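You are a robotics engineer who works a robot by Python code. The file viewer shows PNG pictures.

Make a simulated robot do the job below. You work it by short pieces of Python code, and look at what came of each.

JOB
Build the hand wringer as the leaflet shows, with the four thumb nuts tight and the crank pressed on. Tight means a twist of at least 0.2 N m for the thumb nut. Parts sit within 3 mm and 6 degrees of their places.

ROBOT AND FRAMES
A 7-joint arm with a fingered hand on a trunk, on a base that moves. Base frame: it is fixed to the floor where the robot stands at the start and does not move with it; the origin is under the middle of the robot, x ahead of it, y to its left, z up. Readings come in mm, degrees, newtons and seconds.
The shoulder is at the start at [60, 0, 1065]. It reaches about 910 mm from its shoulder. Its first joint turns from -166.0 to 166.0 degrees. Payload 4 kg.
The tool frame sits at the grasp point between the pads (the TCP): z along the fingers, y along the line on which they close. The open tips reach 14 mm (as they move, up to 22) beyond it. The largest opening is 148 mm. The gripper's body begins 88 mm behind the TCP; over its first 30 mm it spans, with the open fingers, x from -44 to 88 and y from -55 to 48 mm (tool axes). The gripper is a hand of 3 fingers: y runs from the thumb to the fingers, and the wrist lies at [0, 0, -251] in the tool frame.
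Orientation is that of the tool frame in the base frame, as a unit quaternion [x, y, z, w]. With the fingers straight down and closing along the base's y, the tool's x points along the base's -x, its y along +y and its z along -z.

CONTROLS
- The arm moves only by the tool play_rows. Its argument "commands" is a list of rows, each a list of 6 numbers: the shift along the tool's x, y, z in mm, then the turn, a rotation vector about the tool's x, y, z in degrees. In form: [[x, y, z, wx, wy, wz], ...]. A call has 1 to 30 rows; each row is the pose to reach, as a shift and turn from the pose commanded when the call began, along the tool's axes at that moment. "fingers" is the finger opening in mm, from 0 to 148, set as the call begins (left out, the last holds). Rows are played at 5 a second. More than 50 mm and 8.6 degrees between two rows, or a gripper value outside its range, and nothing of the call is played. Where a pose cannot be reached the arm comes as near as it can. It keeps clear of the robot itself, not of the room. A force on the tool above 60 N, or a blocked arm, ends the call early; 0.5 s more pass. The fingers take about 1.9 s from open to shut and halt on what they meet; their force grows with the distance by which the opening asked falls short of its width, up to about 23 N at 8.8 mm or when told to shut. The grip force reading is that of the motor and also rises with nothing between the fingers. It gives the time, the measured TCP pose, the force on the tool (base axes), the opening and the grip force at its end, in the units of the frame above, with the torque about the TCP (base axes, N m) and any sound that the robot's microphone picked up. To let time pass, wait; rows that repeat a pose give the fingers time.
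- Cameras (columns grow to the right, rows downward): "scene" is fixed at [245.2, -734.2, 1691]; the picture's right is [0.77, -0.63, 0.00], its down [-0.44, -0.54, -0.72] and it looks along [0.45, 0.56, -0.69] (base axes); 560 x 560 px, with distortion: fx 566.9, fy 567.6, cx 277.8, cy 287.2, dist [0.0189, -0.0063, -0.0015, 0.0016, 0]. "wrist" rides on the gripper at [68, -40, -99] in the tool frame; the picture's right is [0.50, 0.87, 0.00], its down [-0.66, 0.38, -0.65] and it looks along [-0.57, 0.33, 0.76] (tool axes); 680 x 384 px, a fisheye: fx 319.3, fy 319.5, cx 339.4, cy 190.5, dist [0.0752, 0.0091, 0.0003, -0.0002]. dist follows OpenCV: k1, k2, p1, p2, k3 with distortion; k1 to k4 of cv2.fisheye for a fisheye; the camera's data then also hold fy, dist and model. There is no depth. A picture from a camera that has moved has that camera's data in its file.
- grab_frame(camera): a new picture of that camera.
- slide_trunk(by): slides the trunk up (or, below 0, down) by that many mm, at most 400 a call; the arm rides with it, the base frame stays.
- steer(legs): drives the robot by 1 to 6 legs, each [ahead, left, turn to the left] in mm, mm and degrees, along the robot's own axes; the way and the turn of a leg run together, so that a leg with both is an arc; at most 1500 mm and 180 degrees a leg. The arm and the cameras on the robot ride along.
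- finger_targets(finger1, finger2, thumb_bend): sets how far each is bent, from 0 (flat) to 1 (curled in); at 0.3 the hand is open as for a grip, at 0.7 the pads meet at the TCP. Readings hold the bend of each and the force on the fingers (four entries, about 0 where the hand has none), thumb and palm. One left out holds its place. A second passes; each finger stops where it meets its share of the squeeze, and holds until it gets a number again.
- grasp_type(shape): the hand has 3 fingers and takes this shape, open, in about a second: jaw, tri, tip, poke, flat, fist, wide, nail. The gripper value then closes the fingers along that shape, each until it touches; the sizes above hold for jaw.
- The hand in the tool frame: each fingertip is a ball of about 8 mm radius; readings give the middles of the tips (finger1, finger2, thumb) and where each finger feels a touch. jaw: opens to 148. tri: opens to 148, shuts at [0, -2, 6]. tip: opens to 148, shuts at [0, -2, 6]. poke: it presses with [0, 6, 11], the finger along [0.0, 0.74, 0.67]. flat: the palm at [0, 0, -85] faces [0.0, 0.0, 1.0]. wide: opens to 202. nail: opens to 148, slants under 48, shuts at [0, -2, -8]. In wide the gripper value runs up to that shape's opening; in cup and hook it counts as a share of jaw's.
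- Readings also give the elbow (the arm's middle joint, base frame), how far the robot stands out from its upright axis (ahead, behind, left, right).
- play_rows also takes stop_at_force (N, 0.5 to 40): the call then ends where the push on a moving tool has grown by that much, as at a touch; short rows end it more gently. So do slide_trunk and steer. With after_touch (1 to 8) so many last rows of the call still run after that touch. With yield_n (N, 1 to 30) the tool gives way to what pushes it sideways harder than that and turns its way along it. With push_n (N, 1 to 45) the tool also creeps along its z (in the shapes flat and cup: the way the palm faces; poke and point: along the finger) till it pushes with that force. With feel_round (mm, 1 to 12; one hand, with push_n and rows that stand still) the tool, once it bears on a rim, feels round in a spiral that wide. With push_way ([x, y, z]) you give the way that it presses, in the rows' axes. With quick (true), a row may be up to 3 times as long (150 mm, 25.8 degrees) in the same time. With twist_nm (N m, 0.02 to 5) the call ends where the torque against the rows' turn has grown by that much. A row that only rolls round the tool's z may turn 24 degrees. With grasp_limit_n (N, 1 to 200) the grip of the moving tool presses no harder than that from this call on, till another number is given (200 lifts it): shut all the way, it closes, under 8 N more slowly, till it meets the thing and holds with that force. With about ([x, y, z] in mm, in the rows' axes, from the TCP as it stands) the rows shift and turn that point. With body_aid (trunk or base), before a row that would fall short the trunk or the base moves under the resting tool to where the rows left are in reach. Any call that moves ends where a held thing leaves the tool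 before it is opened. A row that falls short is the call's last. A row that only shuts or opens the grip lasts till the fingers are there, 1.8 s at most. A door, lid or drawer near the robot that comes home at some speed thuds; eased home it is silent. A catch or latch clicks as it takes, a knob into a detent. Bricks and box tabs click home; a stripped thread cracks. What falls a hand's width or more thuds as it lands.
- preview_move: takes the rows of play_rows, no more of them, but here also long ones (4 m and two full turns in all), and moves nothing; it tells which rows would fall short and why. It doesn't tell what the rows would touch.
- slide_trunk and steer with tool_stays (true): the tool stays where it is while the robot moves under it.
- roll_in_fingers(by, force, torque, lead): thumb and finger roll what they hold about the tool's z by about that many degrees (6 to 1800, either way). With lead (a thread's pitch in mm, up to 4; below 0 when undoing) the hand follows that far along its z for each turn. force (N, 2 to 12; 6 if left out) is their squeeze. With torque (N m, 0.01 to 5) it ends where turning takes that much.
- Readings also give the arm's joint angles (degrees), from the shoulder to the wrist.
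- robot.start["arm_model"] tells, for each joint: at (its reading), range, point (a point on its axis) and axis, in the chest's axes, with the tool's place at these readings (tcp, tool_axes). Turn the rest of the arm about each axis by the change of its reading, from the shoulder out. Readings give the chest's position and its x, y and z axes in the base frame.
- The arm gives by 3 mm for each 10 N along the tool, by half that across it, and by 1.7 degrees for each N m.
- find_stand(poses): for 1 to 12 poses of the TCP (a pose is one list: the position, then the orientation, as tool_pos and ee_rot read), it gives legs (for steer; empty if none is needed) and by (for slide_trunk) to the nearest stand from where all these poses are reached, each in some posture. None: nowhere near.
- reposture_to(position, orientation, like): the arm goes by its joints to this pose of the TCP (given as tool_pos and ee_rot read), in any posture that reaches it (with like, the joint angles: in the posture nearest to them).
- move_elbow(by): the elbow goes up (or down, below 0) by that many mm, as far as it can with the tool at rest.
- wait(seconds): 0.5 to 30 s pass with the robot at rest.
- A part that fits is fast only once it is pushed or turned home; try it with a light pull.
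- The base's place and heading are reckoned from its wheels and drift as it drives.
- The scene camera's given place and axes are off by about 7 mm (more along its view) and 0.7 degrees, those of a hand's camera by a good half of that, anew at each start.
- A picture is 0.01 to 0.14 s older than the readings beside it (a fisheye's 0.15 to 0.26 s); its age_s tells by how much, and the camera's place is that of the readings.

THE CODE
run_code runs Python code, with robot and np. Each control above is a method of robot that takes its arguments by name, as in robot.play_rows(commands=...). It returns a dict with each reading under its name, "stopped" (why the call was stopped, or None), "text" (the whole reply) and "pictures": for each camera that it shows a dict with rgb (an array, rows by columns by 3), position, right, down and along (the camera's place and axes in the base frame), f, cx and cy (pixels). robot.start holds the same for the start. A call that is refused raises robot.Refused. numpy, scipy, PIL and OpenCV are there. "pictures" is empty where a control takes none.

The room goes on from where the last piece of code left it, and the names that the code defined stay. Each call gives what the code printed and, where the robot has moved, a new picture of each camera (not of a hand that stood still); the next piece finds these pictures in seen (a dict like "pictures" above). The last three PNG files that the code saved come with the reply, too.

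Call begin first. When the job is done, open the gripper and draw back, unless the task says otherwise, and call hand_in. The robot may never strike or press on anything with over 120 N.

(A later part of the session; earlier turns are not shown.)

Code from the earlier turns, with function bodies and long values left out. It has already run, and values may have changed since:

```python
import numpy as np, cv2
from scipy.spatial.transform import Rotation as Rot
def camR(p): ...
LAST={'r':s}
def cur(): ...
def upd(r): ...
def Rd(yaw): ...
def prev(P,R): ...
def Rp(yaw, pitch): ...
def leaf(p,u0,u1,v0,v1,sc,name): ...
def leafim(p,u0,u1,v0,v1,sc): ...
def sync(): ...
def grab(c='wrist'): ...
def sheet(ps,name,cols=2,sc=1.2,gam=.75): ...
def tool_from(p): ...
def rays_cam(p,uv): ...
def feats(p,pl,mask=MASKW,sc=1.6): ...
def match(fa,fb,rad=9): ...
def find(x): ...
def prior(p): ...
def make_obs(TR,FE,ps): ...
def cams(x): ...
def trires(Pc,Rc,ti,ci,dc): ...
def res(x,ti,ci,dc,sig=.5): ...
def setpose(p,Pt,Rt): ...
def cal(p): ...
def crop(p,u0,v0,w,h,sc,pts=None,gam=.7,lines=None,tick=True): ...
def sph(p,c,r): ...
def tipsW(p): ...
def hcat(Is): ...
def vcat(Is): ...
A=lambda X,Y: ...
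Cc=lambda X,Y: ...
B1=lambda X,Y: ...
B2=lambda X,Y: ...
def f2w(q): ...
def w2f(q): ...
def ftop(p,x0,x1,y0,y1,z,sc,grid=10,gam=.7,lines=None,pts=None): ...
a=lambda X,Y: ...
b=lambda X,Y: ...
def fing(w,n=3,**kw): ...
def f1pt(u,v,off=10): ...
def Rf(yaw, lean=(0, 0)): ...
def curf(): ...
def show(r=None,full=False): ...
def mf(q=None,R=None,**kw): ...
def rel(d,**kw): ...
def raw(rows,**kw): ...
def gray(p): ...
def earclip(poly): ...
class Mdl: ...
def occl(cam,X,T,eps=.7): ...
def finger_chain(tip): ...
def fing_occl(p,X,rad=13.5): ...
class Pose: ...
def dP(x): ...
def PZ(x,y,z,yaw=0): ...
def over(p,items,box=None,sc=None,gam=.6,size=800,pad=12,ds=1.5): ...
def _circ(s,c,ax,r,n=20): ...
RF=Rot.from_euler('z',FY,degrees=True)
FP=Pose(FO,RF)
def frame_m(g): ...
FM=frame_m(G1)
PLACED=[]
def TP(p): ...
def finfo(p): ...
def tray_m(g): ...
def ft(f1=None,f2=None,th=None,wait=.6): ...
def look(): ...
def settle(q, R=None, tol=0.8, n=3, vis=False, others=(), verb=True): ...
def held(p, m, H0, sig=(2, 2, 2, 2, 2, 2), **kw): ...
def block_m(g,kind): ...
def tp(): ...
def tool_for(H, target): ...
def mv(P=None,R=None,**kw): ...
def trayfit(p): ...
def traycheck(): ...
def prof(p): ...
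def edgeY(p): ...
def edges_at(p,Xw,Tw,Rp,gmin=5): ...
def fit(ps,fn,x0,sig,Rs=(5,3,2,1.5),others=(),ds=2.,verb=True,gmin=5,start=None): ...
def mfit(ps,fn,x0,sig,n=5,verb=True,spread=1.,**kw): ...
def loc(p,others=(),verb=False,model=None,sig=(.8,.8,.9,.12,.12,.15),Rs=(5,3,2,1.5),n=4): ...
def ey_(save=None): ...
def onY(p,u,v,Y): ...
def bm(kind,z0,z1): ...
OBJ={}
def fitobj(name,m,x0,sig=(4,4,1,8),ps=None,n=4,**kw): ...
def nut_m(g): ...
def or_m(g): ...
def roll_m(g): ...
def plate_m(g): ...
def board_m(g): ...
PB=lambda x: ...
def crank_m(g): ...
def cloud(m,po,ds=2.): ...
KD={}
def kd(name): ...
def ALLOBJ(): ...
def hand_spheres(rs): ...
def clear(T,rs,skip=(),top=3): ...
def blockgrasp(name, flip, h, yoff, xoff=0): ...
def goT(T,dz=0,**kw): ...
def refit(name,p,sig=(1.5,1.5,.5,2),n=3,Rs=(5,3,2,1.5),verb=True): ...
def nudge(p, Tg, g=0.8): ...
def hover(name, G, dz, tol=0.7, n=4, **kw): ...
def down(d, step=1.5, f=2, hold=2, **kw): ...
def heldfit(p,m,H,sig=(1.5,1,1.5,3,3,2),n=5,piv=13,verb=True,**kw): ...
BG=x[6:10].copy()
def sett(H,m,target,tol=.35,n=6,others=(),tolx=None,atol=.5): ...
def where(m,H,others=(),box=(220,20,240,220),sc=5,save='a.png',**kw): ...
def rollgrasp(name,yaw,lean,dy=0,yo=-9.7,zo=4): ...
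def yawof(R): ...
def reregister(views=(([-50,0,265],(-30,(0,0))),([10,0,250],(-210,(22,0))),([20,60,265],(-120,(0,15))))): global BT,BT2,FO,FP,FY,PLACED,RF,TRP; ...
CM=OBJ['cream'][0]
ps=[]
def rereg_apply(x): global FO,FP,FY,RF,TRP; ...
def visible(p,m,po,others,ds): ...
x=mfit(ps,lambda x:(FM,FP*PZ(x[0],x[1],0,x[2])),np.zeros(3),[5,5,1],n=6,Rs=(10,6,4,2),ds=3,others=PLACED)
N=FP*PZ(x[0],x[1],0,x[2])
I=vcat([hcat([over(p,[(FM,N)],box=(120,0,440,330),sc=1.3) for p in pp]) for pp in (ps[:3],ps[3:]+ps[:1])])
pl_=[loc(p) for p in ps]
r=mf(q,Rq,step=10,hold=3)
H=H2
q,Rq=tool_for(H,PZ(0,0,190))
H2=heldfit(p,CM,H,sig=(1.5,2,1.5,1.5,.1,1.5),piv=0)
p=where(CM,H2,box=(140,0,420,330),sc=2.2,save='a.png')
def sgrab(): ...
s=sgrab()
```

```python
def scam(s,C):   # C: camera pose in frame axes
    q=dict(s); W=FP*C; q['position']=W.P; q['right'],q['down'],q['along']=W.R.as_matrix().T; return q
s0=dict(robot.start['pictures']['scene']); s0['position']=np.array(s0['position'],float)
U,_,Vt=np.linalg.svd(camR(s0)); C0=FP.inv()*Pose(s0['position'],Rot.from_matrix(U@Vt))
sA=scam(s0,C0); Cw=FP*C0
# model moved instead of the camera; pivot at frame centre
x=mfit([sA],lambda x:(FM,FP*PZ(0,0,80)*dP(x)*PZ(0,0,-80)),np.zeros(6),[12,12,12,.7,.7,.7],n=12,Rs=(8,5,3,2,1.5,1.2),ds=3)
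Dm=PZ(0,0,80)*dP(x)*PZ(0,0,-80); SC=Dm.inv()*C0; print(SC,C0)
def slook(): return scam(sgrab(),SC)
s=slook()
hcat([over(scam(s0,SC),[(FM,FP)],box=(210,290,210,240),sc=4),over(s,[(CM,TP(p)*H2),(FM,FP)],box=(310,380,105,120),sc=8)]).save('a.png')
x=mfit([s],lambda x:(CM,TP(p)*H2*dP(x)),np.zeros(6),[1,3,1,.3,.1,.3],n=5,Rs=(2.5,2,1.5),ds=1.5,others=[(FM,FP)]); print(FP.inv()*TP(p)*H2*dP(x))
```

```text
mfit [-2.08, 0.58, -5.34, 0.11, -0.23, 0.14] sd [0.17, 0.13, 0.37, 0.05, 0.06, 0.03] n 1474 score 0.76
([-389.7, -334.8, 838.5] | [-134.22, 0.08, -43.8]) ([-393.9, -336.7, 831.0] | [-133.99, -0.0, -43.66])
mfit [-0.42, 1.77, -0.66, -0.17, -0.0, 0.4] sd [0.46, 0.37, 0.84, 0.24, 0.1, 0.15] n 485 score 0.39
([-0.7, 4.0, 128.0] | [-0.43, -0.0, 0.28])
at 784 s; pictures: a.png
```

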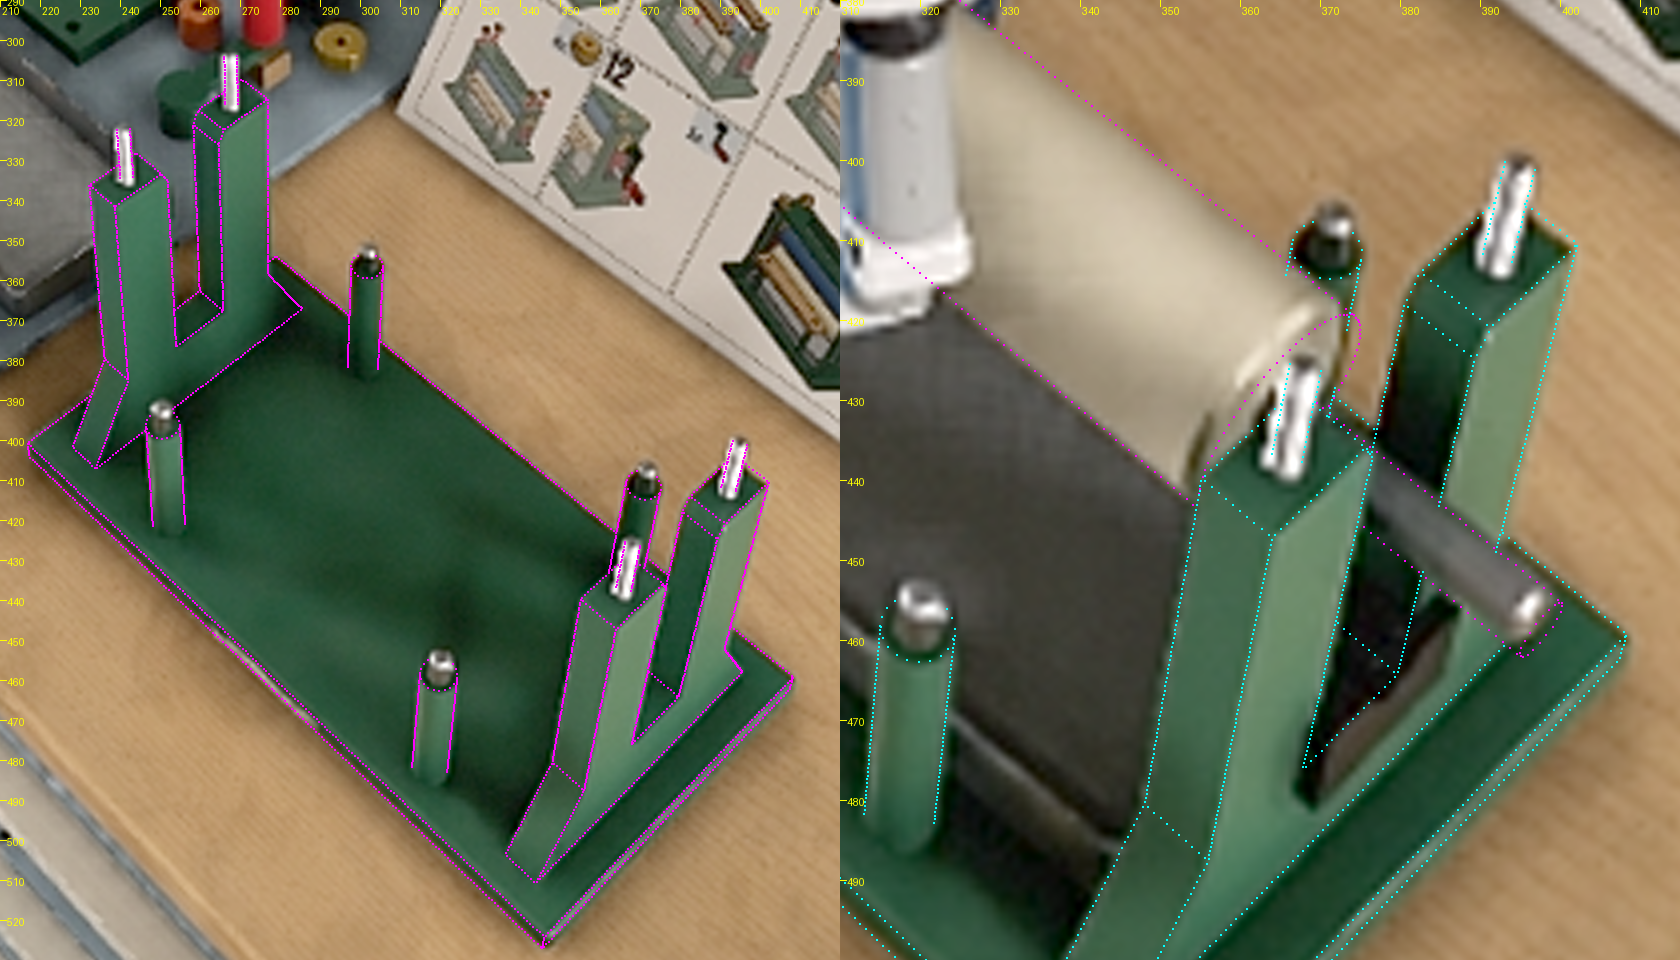

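```python
H=H2
def probe(d,step=1.,f=2,**kw):
    d=np.array(d,float); v=cur()[1].inv().apply(RF.apply(d)); n=int(np.ceil(np.linalg.norm(d)/step)); n=min(n,29)
    r=raw([np.r_[v*(j+1)/n,0,0,0] for j in range(n)]+[np.r_[v,0,0,0]],stop_at_force=f,**kw); show(); return r
print(curf())
r=probe([0,12,0],step=.6,f=2); pa=look(); sa=slook(); print(FP.inv()*TP(pa)*H)
r=probe([0,-24,0],step=.85,f=2); pb=look(); sb=slook(); print(FP.inv()*TP(pb)*H)
hcat([over(s_,[(CM,TP(p_)*H),(FM,FP)],box=(310,380,105,120),sc=7) for s_,p_ in ((sa,pa),(sb,pb))]).save('a.png')
```

```text
[-12.6  -1.  126.7]
t=787 f [-11.8   1.8 125.5] yaw 91.2 z [0.036, 0.034] F [ 0.   0.2 -6.4] T [-0.01, 0.07, 0.0] w 41.1 gf 15.5 j7 -160.5 | stop: stopped in row 8: the force on the tool changed by as much as was asked; the commanded pose now lies on the row's line, as far along as the tool got ['touch: [[21.8, 9.1, 4.2], [-23.2, 10.2, 3.8], [-0.1, -32.0, 4.9]]', "joints allow a turn about the tool's z of: [360.0, -10.0]", "stopped in row 8: the force on the tool changed by as much as was asked; the commanded pose now lies on the row's line, as far along as the tool got"]
([0.0, 4.3, 129.0] | [-0.22, -0.0, -0.18])
t=792 f [-12.  -14.2 127.6] yaw 91.2 z [0.036, 0.034] F [-0.  1. -6.] T [0.0, 0.07, 0.02] w 41.0 gf 15.6 j7 -163.3 | stop: stopped in row 23: the force on the tool changed by as much as was asked; the commanded pose now lies on the row's line, as far along as the tool got ['touch: [[21.7, 9.7, 3.0], [-24.1, 10.2, 4.2], [0.4, -31.7, 4.5]]', "joints allow a turn about the tool's z of: [360.0, -10.0]", "stopped in row 23: the force on the tool changed by as much as was asked; the commanded pose now lies on the row's line, as far along as the tool got"]
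([-0.6, -12.2, 129.7] | [-0.18, 0.05, -0.16])
at 792 s; pictures: scene, wrist, a.png
```

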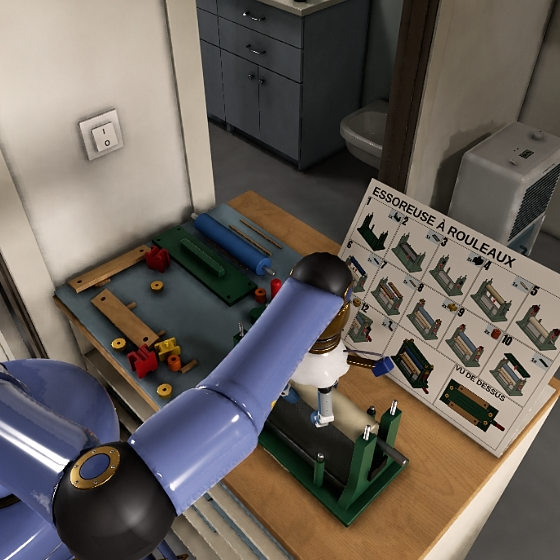

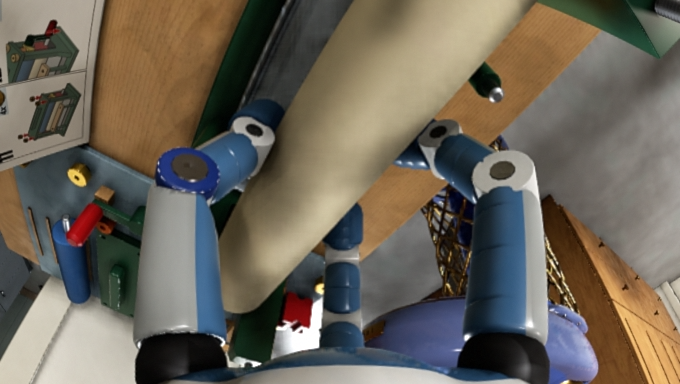

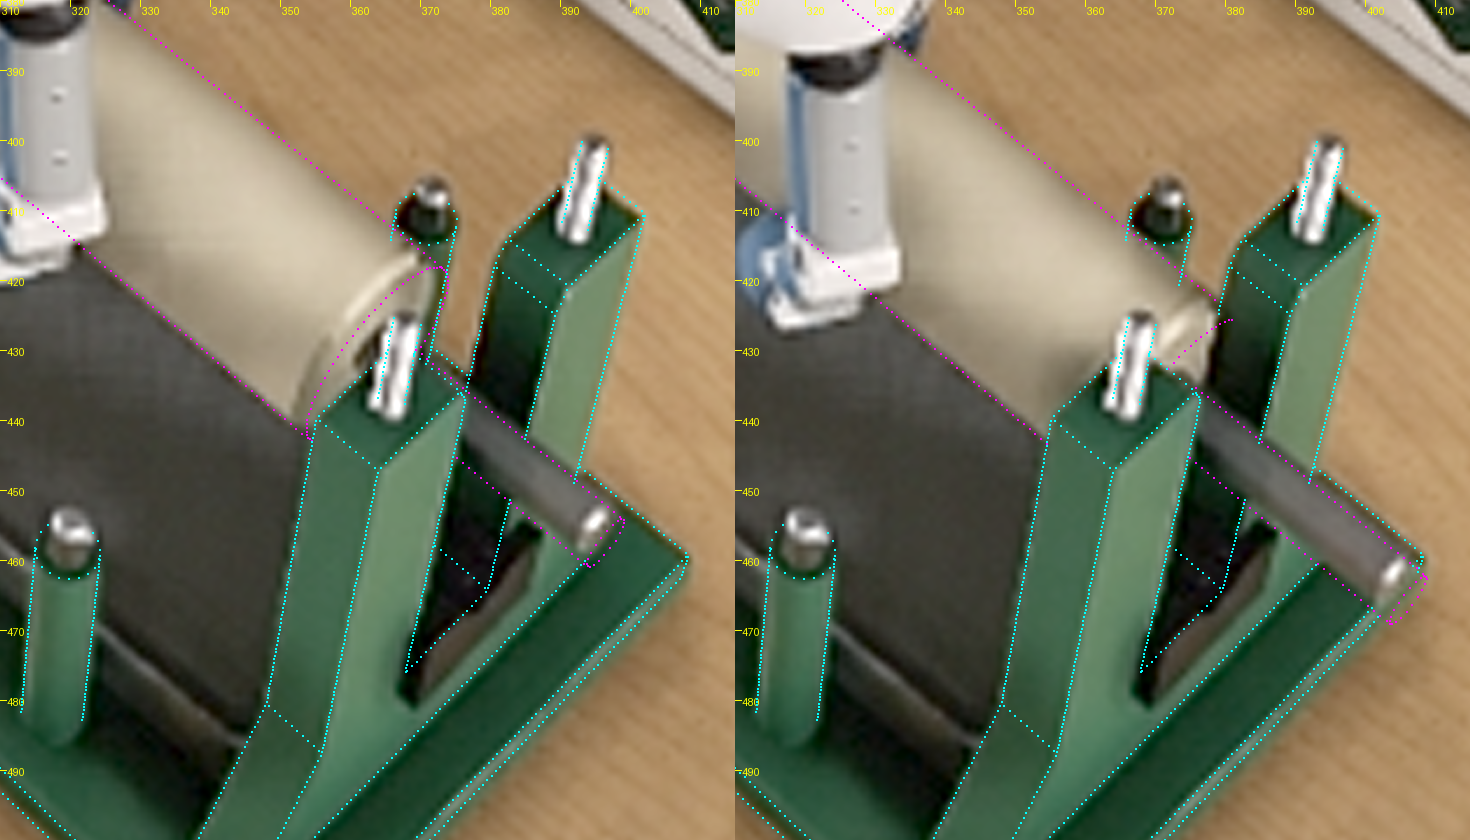

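```python
H=H*PZ(0,3.9,0)
def goheld(H,target,step=2,astep=1,hold=2,**kw):
    q,Rq=tool_for(H,target); return mf(q,Rq,step=step,astep=astep,hold=hold,quiet=True,**kw)
goheld(H,PZ(0,0,128)); print(FP.inv()*TP(look())*H)
goheld(H,PZ(0,0,106),stop_at_force=3); print(FP.inv()*TP(look())*H)
p=look(); H2=heldfit(p,CM,H,sig=(1.5,.1,1.5,1.5,.1,1.5),piv=0); print(H2)
p=where(CM,H2,box=(140,0,420,330),sc=2.2,save='a.png'); s=slook(); over(s,[(CM,TP(p)*H2),(FM,FP)],box=(310,390,105,120),sc=7).save('b.png')
```

```text
([-0.4, -0.3, 127.2] | [-0.19, 0.06, -0.2])
([0.7, 0.2, 106.9] | [0.13, -0.25, 0.28])
mfit [-0.01, -0.0, 0.02, -0.33, -0.0, -0.01] sd [0.05, 0.1, 0.11, 0.13, 0.1, 0.06] n 272 score 0.92
([-6.1, -11.2, -1.5] | [177.54, -2.12, -88.57])
held at ([1.7, 1.3, 106.8] | [-0.16, -0.12, 0.53]) [1.1, 1.1, -0.2, 0.0, 0.1, 0.3]
at 796 s; pictures: scene, wrist, a.png, b.png
```

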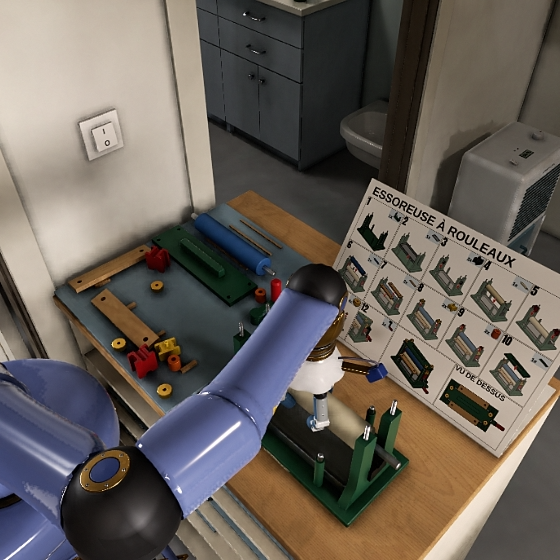

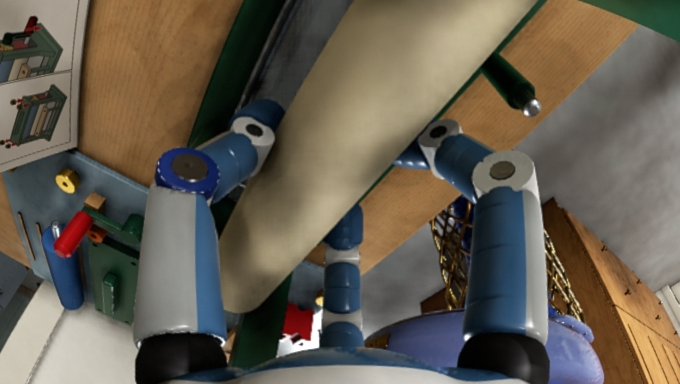

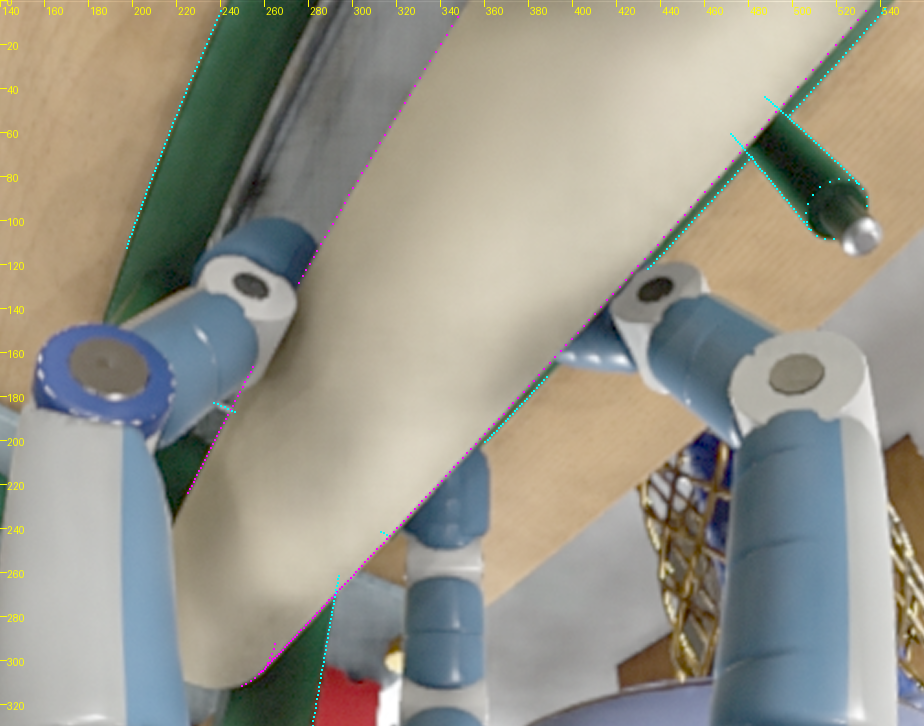

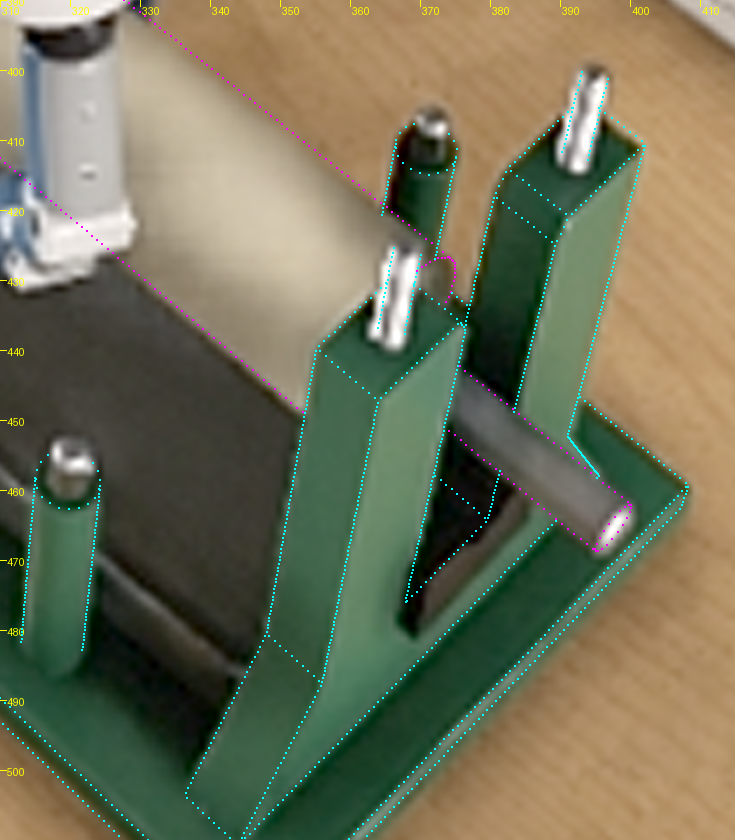

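```python
H=H2
q,Rq=tool_for(H,PZ(-0.8,0,100,-.25)); mf(q,Rq,step=1,astep=.3,hold=2,stop_at_force=3)
p=where(CM,H,save=None); print(FP.inv()*TP(look())*H)
r=down(26,step=1.2,f=3); r=upd(robot.wait(seconds=.6)); show(); p=where(CM,H,save=None)
s=slook(); over(s,[(CM,TP(p)*H),(FM,FP)],box=(310,390,105,120),sc=7).save('b.png')
```

```text
t=798 f [-11.3  -8.1  97.3] yaw 91.2 z [0.031, 0.043] F [ 0.  -0.9 -5.5] T [-0.07, 0.07, 0.0] w 41.0 gf 15.5 j7 -162.0   ['mean force: [-0.6, 0.49, -6.0]', 'touch: [[22.4, 9.7, 4.0], [-23.7, 10.0, 4.4], [0.8, -32.2, 4.8]]', "joints allow a turn about the tool's z of: [360.0, -10.0]"]
held at ([0.7, -0.0, 100.5] | [0.08, 0.47, 0.1]) [0.6, 1.1, 0.5, 0.1, 0.1, 0.2]
([0.1, -1.1, 100.0] | [0.0, 0.37, -0.14])
t=802 f [-10.9  -7.3  79.1] yaw 91.2 z [0.031, 0.043] F [-0.4  0.1 -4.5] T [-0.04, 0.05, -0.02] w 41.0 gf 15.0 j7 -161.2 | stop: stopped in row 18: the force on the tool changed by as much as was asked; the commanded pose now lies on the row's line, as far along as the tool got ['touch: [[22.0, 11.1, 4.0], [-24.0, 9.3, 4.2], [-0.5, -32.3, 4.9]]', "joints allow a turn about the tool's z of: [360.0, -10.0]", "stopped in row 18: the force on the tool changed by as much as was asked; the commanded pose now lies on the row's line, as far along as the tool got"]
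t=803 f [-10.9  -7.4  79.1] yaw 91.2 z [0.031, 0.043] F [-0.3  0.5 -4.7] T [0.02, 0.03, -0.06] w 41.0 gf 14.8 j7 -161.2   ['mean force: [-0.93, 0.24, -4.73]', 'touch: [[22.0, 10.2, 4.6], [-23.9, 10.8, 4.6], [0.7, -31.7, 5.1]]']
held at ([1.7, 0.4, 80.9] | [0.08, 0.56, 0.07]) [0.3, 0.9, -0.2, 0.0, 0.2, 0.2]
at 803 s; pictures: scene, wrist, b.png
```

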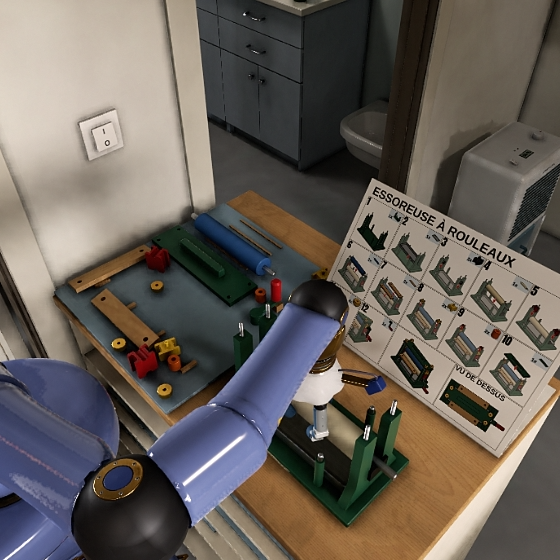

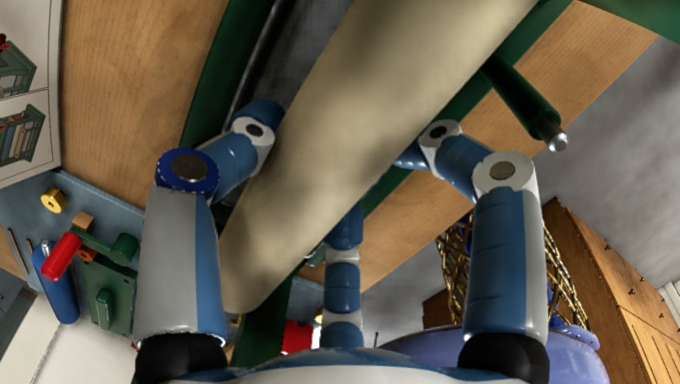

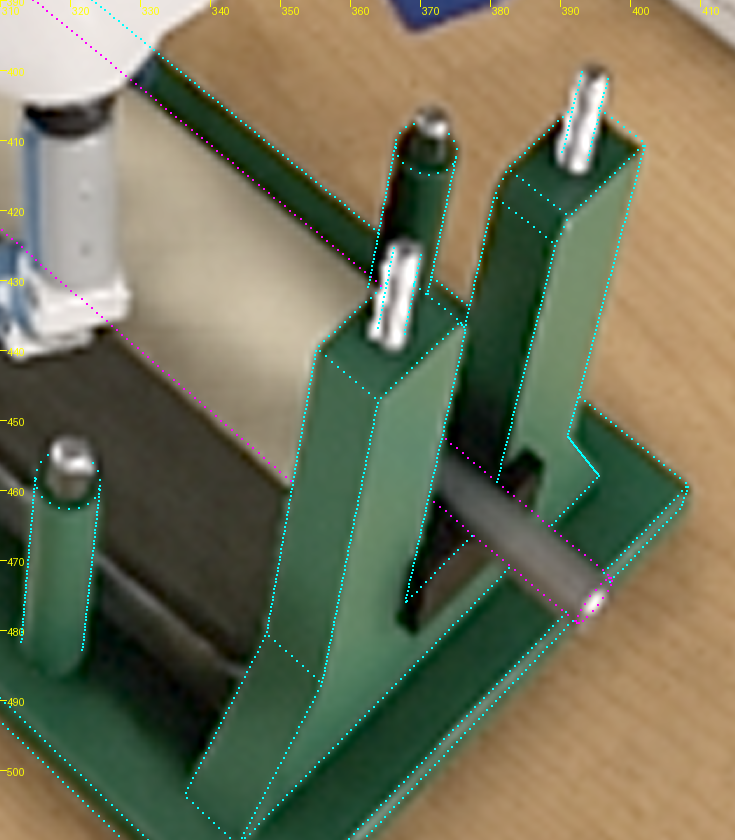

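```python
probe([-1,0,-3],step=.5,f=5); r=upd(robot.wait(seconds=.6)); show(); p=where(CM,H,save=None)
ft(.56,.56,.60); ft(.5,.5,.53); r=upd(robot.wait(seconds=.5)); show()
s=slook(); p=look(); over(s,[(CM,FP*PZ(0,0,80)),(FM,FP)],box=(310,390,105,120),sc=7).save('b.png')
```

```text
t=804 f [-11.8  -6.7  79. ] yaw 91.2 z [0.031, 0.043] F [ 0.2  0.4 -3.8] T [0.01, 0.05, -0.01] w 40.9 gf 15.7 j7 -161.2 | stop: stopped in row 6: the force on the tool changed by as much as was asked; the commanded pose now lies on the row's line, as far along as the tool got ['touch: [[22.0, 10.2, 4.2], [-24.5, 9.9, 3.4], [-0.8, -31.9, 3.9]]', "joints allow a turn about the tool's z of: [360.0, -10.0]", "stopped in row 6: the force on the tool changed by as much as was asked; the commanded pose now lies on the row's line, as far along as the tool got"]
t=805 f [-12.2  -6.3  79.1] yaw 91.2 z [0.031, 0.043] F [ 0.4 -0.8 -4.7] T [0.0, 0.04, -0.02] w 40.9 gf 16.4 j7 -161.1   ['mean force: [0.37, -0.23, -4.86]', 'touch: [[21.5, 9.5, 4.1], [-25.0, 10.0, 3.7], [0.4, -31.2, 4.1]]']
held at ([0.7, 1.1, 80.7] | [0.02, 0.57, 0.09]) [1.1, 0.9, -0.5, 0.0, 0.2, 0.2]
tips [[29.8, 19.2, 7.1], [-29.0, 18.9, 7.1], [0.1, -30.9, 6.7]] ff [6.9, 6.7, 0.0, 0.0, 21.9, 0.0] [[30.9, 15.0, 2.7], [-30.1, 12.7, 4.4], [0.5, -28.4, 3.9]] 
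tips [[39.6, 22.3, 5.8], [-39.7, 22.8, 5.7], [0.1, -40.0, 5.7]] ff [0.0, 0.0, 0.1, 0.0, 0.0, 0.0] None 
t=809 f [-11.3  -6.   79.4] yaw 91.2 z [0.032, 0.044] F [ 0.7  0.  -0.3] T [-0.01, -0.02, 0.0] w 59.0 gf 0.1 j7 -161.2   ['mean force: [-0.09, -0.22, -0.17]']
at 809 s; pictures: scene, wrist, b.png
```

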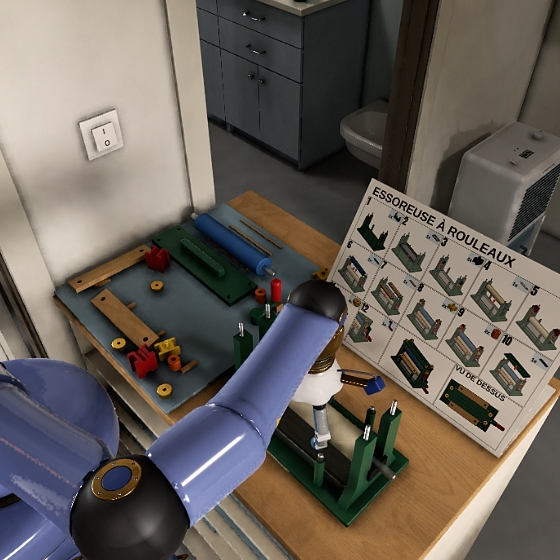

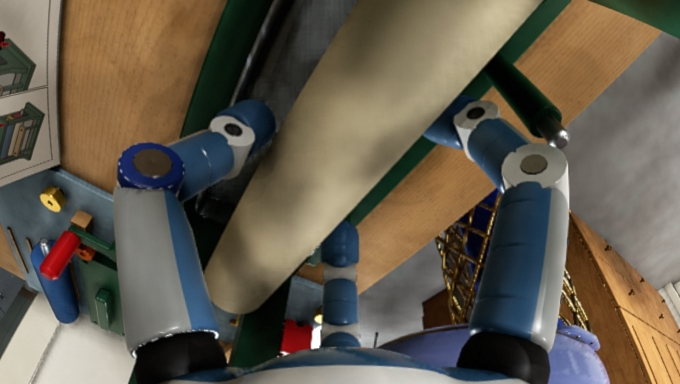

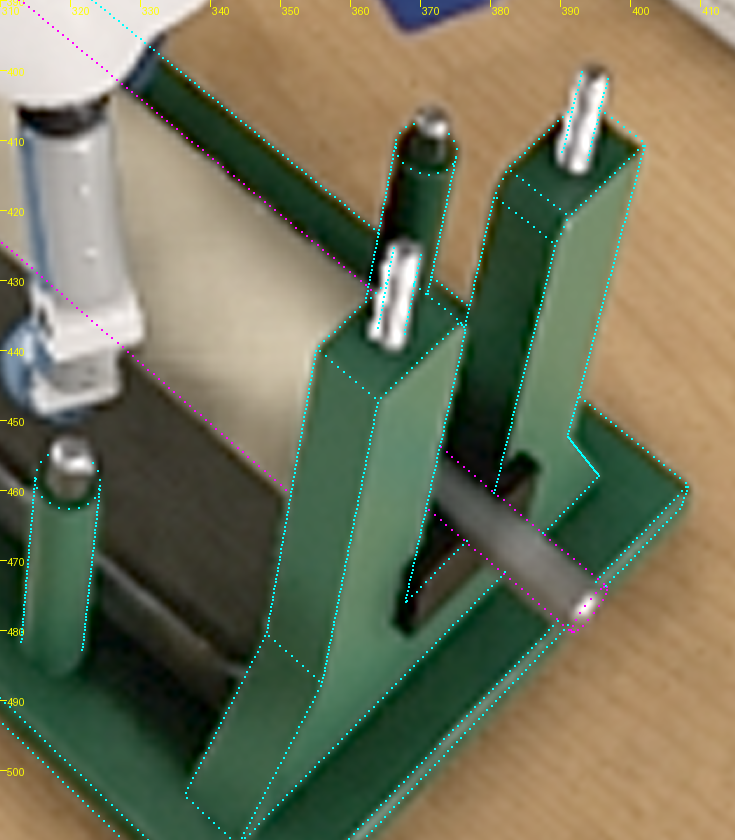

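```python
ft(.5,.5,.48)
down(-60,step=4,f=4)
mf([-10,0,260],Rf(60),step=20,astep=5,quiet=True)
CP=FP*PZ(0,0,80)
ps=[]
for q,yw,ln in (([0,60,250],-30,(0,0)),([0,-60,250],-210,(0,0))):
    mf(q,Rf(yw,ln),hold=3,quiet=True); ps.append(loc(look(),[(CM,CP)])); print(finfo(ps[-1]),LAST['r']['elbow'])
x=mfit(ps,lambda x:(CM,CP*dP(x)),np.zeros(6),[2,3,2,.5,.01,.5],others=[(FM,FP)]+PLACED,ds=1.5); print(FP.inv()*CP*dP(x))
vcat([over(p,[(CM,CP*dP(x))],box=(100,0,480,300),sc=2.4) for p in ps]).save('a.png')
```

```text
tips [[39.6, 22.3, 5.8], [-39.7, 22.8, 5.7], [0.5, -48.2, 5.9]] ff [0.0, 0.0, 0.0, 0.0, 0.0, 0.1] None 
t=814 f [-11.8  -5.7 138.4] yaw 91.2 z [0.032, 0.044] F [ 0.7 -0.3 -0.3] T [0.01, -0.03, 0.02] w 66.3 gf 0.1 j7 -163.0   ['mean force: [-0.01, 0.3, 0.2]', "joints allow a turn about the tool's z of: [360.0, -10.0]"]
[0.66, 62.47, 250.36] rot [0.23, -0.06, -29.45] corr [1.5, 0.1, -1.7, 0.1, -0.1, 0.2] [290.1, -370.4, 1406.7]
[1.36, -58.71, 251.12] rot [0.01, -0.24, 150.3] corr [0.9, 0.6, -0.6, 0.0, 0.0, 0.2] [317.1, -316.0, 1430.8]
mfit [-0.77, -0.16, 0.49, 0.17, -0.0, 0.04] sd [0.03, 0.08, 0.09, 0.07, 0.01, 0.02] n 893 score 0.71
([-0.8, -0.2, 80.5] | [0.17, -0.0, 0.04])
at 826 s; pictures: scene, wrist, a.png
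```

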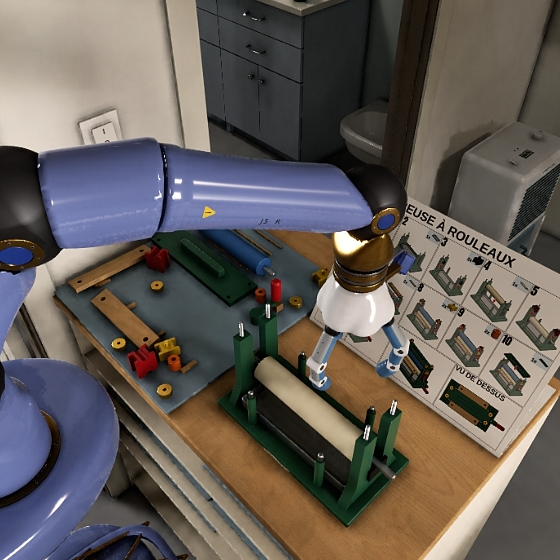

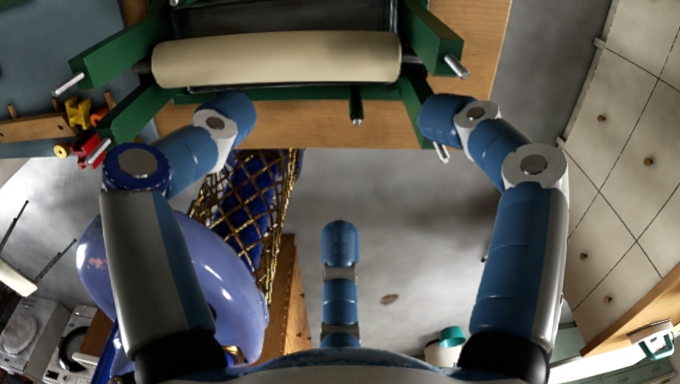

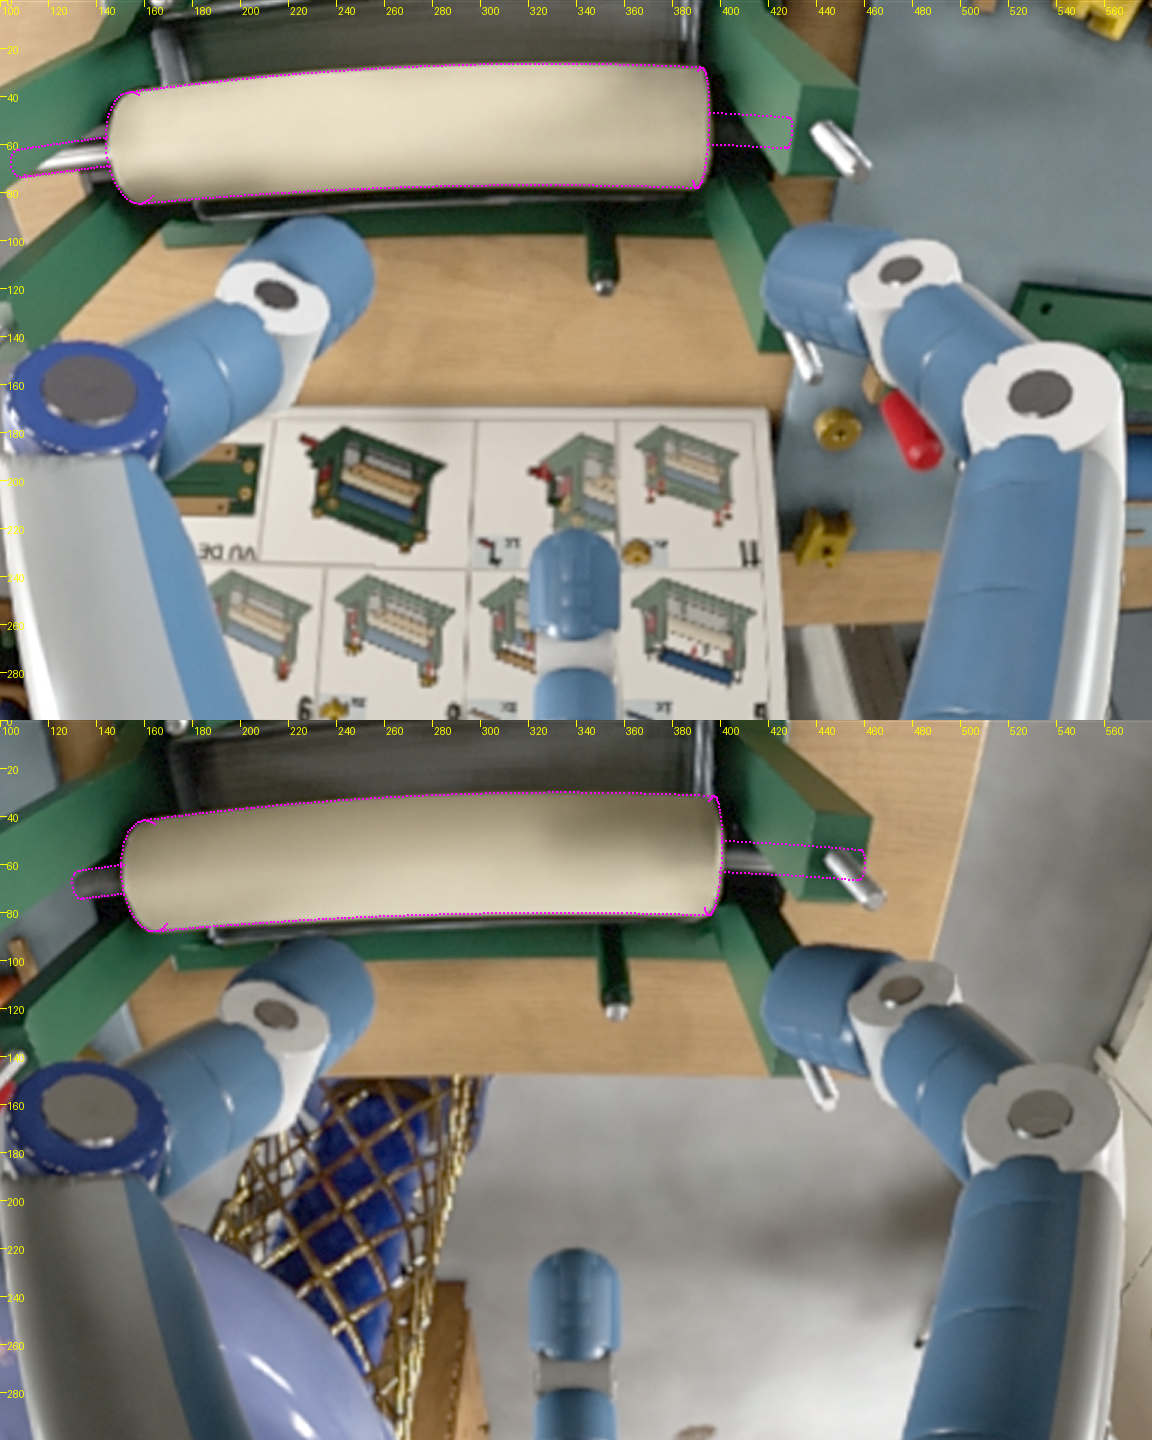

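```python
PLACED.append((CM,FP*PZ(-.5,-.2,80.3)))
ps=reregister()
RM=block_m(np.r_[BG,0,45.5],'red'); YM=block_m(np.r_[BG,0,21],'yellow')
for k in('red1','red2'): OBJ[k]=(RM,OBJ[k][1])
for k in('yel1','yel2'): OBJ[k]=(YM,OBJ[k][1])
KD.clear()
ft(.61,.61,.535,wait=0)
for name,flip in(('red1',0),('red1',1),('red2',0),('red2',1)):
    T=blockgrasp(name,flip,35.5,-13.2); print(name,flip,FP.inv()*T,'yaw',round(yawof(T.R)),clear(T,(25,25,39),skip=(name,)),np.linalg.norm((T.P+[0,0,251]-np.array(LAST['r']['chest position']))[:2]))
```

```text
mfit [-0.55, -0.03, -0.3] sd [0.03, 0.04, 0.02] n 2592 score 0.46
['[-47.43, -0.64, 264.68] rot [-0.06, -0.42, -29.73] corr [-0.6, -0.2, -0.7, -0.1, -0.1, 0.1]', '[11.81, 0.66, 250.68] rot [-11.89, 18.8, 148.04] corr [0.1, 0.1, -1.0, -0.0, 0.1, -0.2]', '[19.15, 59.87, 263.97] rot [-7.5, 13.08, -120.42] corr [-0.2, -1.2, -0.5, 0.4, -0.1, 0.1]']
tips [[22.2, 13.3, 6.6], [-22.6, 12.6, 5.9], [0.3, -40.2, 5.7]] ff [0.0, 0.0, 0.1, 0.1, 0.0, 0.0] None 
red1 0 ([-124.1, 311.1, 49.8] | [-180.0, 0.0, 179.28]) yaw -1 [(13.7, 'yel1', 'f2.2'), (14.5, 'board1', 'f2.2'), (27.8, 'or1', 'f3.2')] 335.8503732432384
red1 1 ([-124.4, 284.7, 49.8] | [-180.0, 0.0, -0.72]) yaw -181 [(10.7, 'or1', 'f1.2'), (17.1, 'yel1', 'f1.2'), (21.3, 'board1', 'f3.2')] 330.20941004947645
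red2 0 ([44.5, 504.9, 49.1] | [-180.0, 0.0, -67.89]) yaw -248 [(16.6, 'plate', 'f3.2'), (25.9, 'board2', 'f2.2'), (26.1, 'nut3', 'f1.2')] 565.5728781264513
red2 1 ([69.0, 514.8, 49.1] | [-180.0, 0.0, 112.11]) yaw -68 [(11.4, 'board2', 'f1.2'), (14.2, 'plate', 'f2.2'), (14.3, 'fix', 'cam')] 591.7914312769577
at 842 s; pictures: scene, wrist
```

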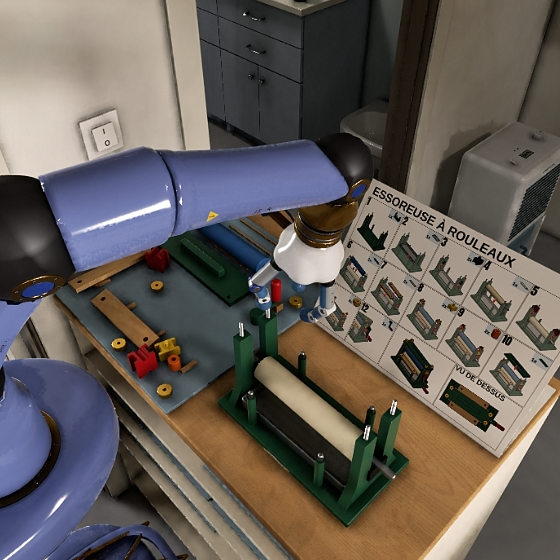

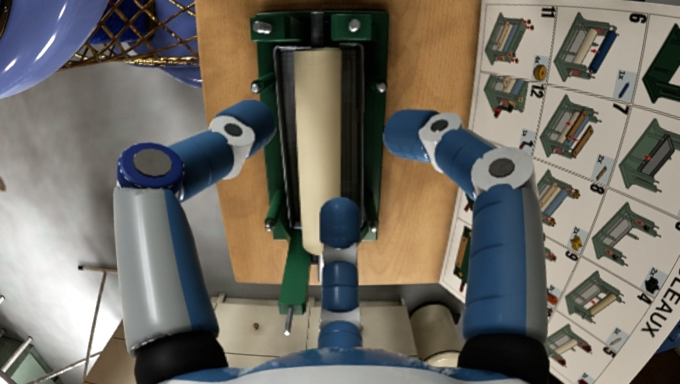

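```python
G=Pose([0,13.2,34.5+6],Rd(0)); T=OBJ['red1'][1]*G
mf([-60,250,265],Rf(-40),quiet=True)
r=goT(T,dz=75,hold=3); print(r['elbow'],r['joint angles'])
p,po,e=hover('red1',G,55,sig=(3,3,.5,3))
over(p,[(RM,po)],size=800,pad=25).save('a.png')
```

```text
t=847 f [-122.7  310.4  122.7] yaw -0.7 z [0.004, -0.002] F [0.4 0.8 1.1] T [0.01, 0.01, -0.01] w 41.9 gf 0.1 j7 -32.7   ['mean force: [-0.02, 0.11, -0.38]', "joints allow a turn about the tool's z of: [240.0, -170.0]"]
[324.5, -269.2, 1446.9] [53.5, 25.8, 84.1, 140.2, -39.0, 44.0, -32.7]
hover 3 err [ 0.3 -0.1  0.9] [-0.1 -0.1 -0.1] thing ([-125.5, 297.2, 8.6] | [0.0, 0.0, -1.41]) score 0.67
at 853 s; pictures: scene, wrist, a.png
```

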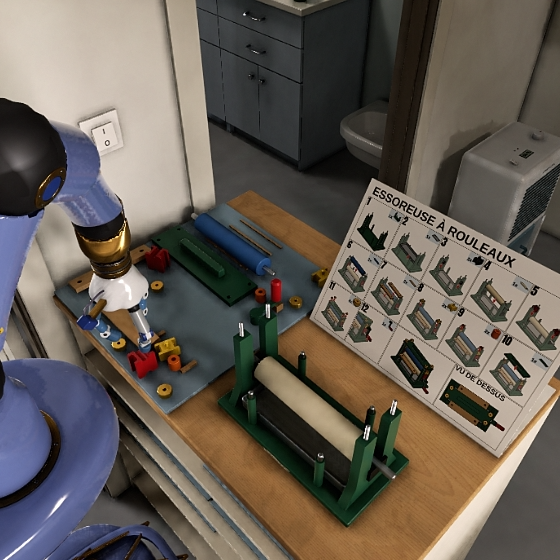

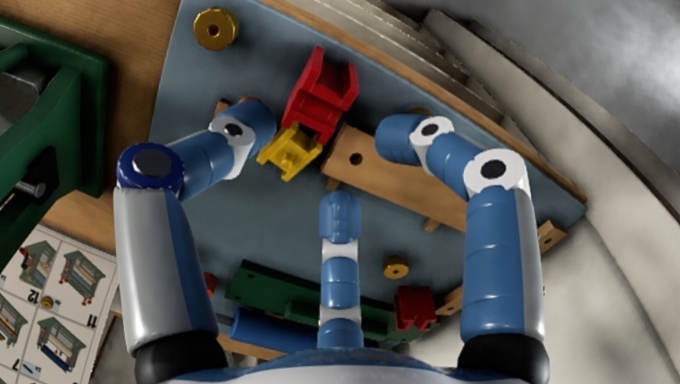

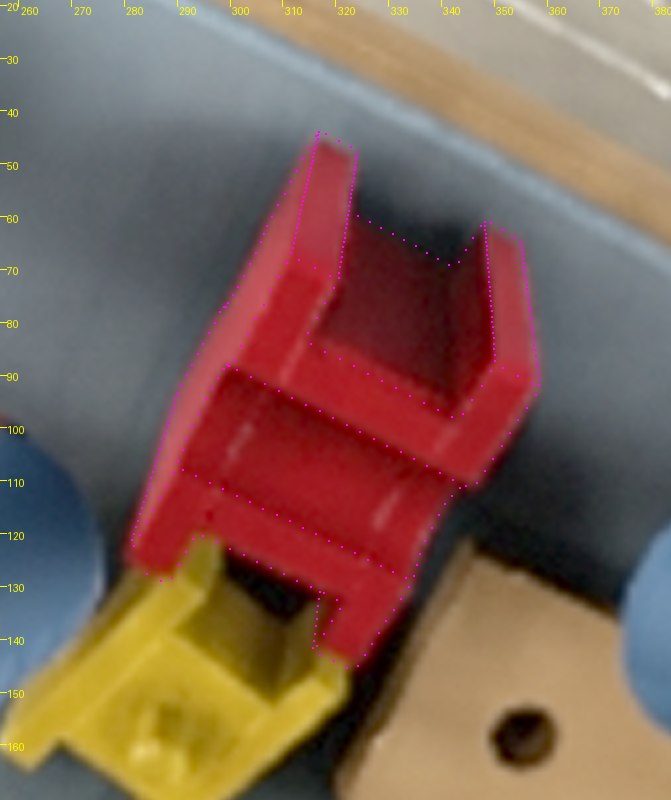

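```python
OBJ['red1']=(RM,po)
down(32,step=3,f=3)
p,po,e=hover('red1',G,22,tol=.6); OBJ['red1']=(RM,po)
down(22+e[2]*-1,step=2,f=3)
p=look(); po=refit('red1',p); print('block in tool',TP(p).inv()*po)
over(p,[(RM,po)],box=(220,20,240,220),sc=4).save('a.png')
```

```text
t=856 f [-125.7  311.3   71.4] yaw -1.5 z [-0.0, -0.002] F [-0.4  0.2  0.9] T [0.01, 0.0, -0.02] w 41.9 gf 0.0 j7 -22.7   ['mean force: [-0.35, 0.37, 0.15]', "joints allow a turn about the tool's z of: [310.0, -170.0]"]
hover 0 err [-0.2 -0.6 -0.2] [-0.1  0.   0. ] thing ([-126.0, 297.5, 8.3] | [0.0, 0.0, -1.55]) score 0.62
t=859 f [-125.1  311.1   48.8] yaw -1.5 z [-0.0, -0.002] F [0.4 0.5 0. ] T [-0.02, -0.04, 0.02] w 41.9 gf 0.1 j7 -16.3   ['mean force: [-0.24, -0.11, -0.13]', "joints allow a turn about the tool's z of: [310.0, -170.0]"]
mfit [0.14, -0.07, -0.5, 0.02] sd [0.13, 0.06, 0.19, 0.11] n 328 score 0.63
block in tool ([0.2, -13.7, 41.7] | [-179.97, 0.0, 179.96])
at 859 s; pictures: scene, wrist, a.png
```

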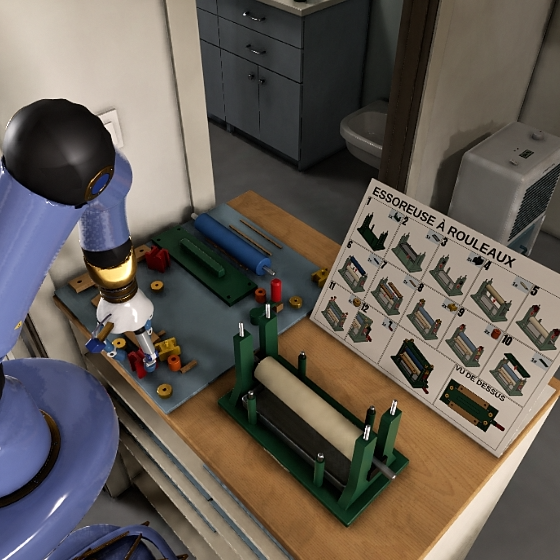

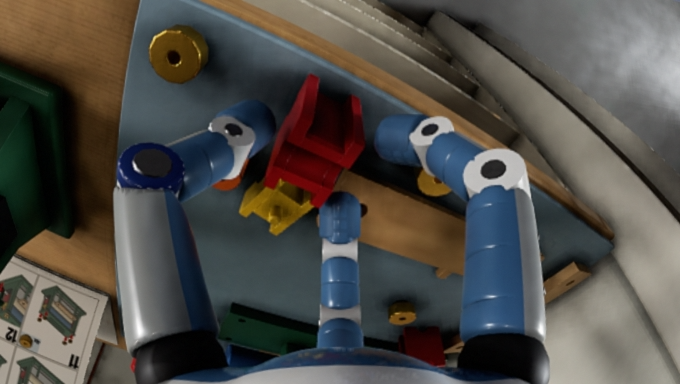

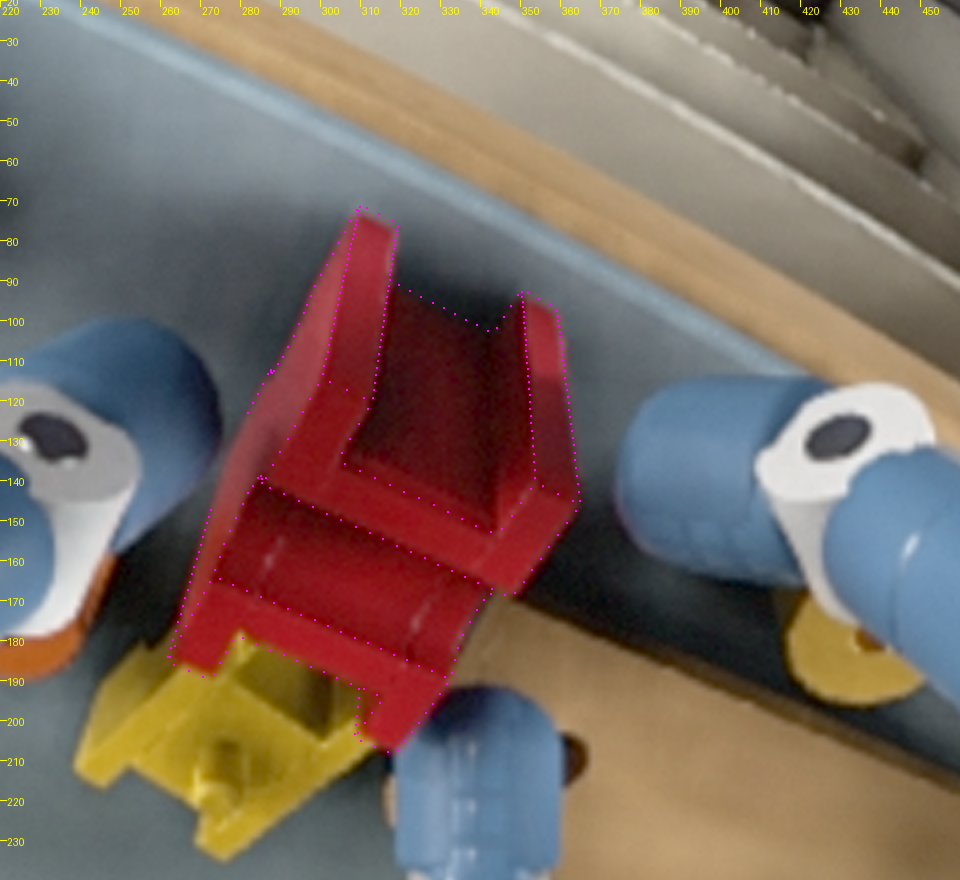

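```python
H0=TP(p).inv()*po
ft(.655,.655,.65)
down(-45,step=3,f=None)
p=look(); Hs=Pose([0,-6.5,H0.P[2]],H0.R)
H=heldfit(p,RM,Hs,sig=(1.5,2,1.5,3,3,2),piv=35,n=8); print(H, LAST['r']['finger forces'],LAST['r']['fingertips'])
over(p,[(RM,TP(p)*H)],box=(220,20,240,220),sc=4).save('a.png')
```

```text
tips [[15.8, 13.1, 7.0], [-16.4, 12.4, 6.4], [0.3, -24.7, 7.8]] ff [11.4, 11.0, 0.0, 0.0, 22.6, 0.0] [[16.3, 6.8, 7.3], [-15.0, 8.5, 7.6], [0.2, -20.3, 7.6]] 
t=864 f [-124.3  310.6   95.9] yaw -1.5 z [-0.0, -0.002] F [ 0.3 -0.1  0.1] T [-0.02, -0.01, -0.02] w 26.1 gf 22.5 j7 -27.3   ['mean force: [-0.46, -0.18, -0.14]', 'touch: [[15.4, 8.3, 7.2], [-15.9, 8.0, 7.4], [0.1, -20.5, 7.9]]', "joints allow a turn about the tool's z of: [240.0, -170.0]"]
mfit [0.34, 0.13, -0.87, 0.22, -1.63, -0.35] sd [0.15, 0.08, 0.25, 0.13, 0.17, 0.12] n 354 score 0.62
([-1.3, -6.2, 42.6] | [-179.74, 1.64, -179.69]) [11.4, 11.0, 0.0, 0.1, 22.5, 0.1] [[15.8, 13.1, 7.0], [-15.2, 13.3, 7.0], [0.3, -24.7, 7.8]]
at 864 s; pictures: scene, wrist, a.png
```

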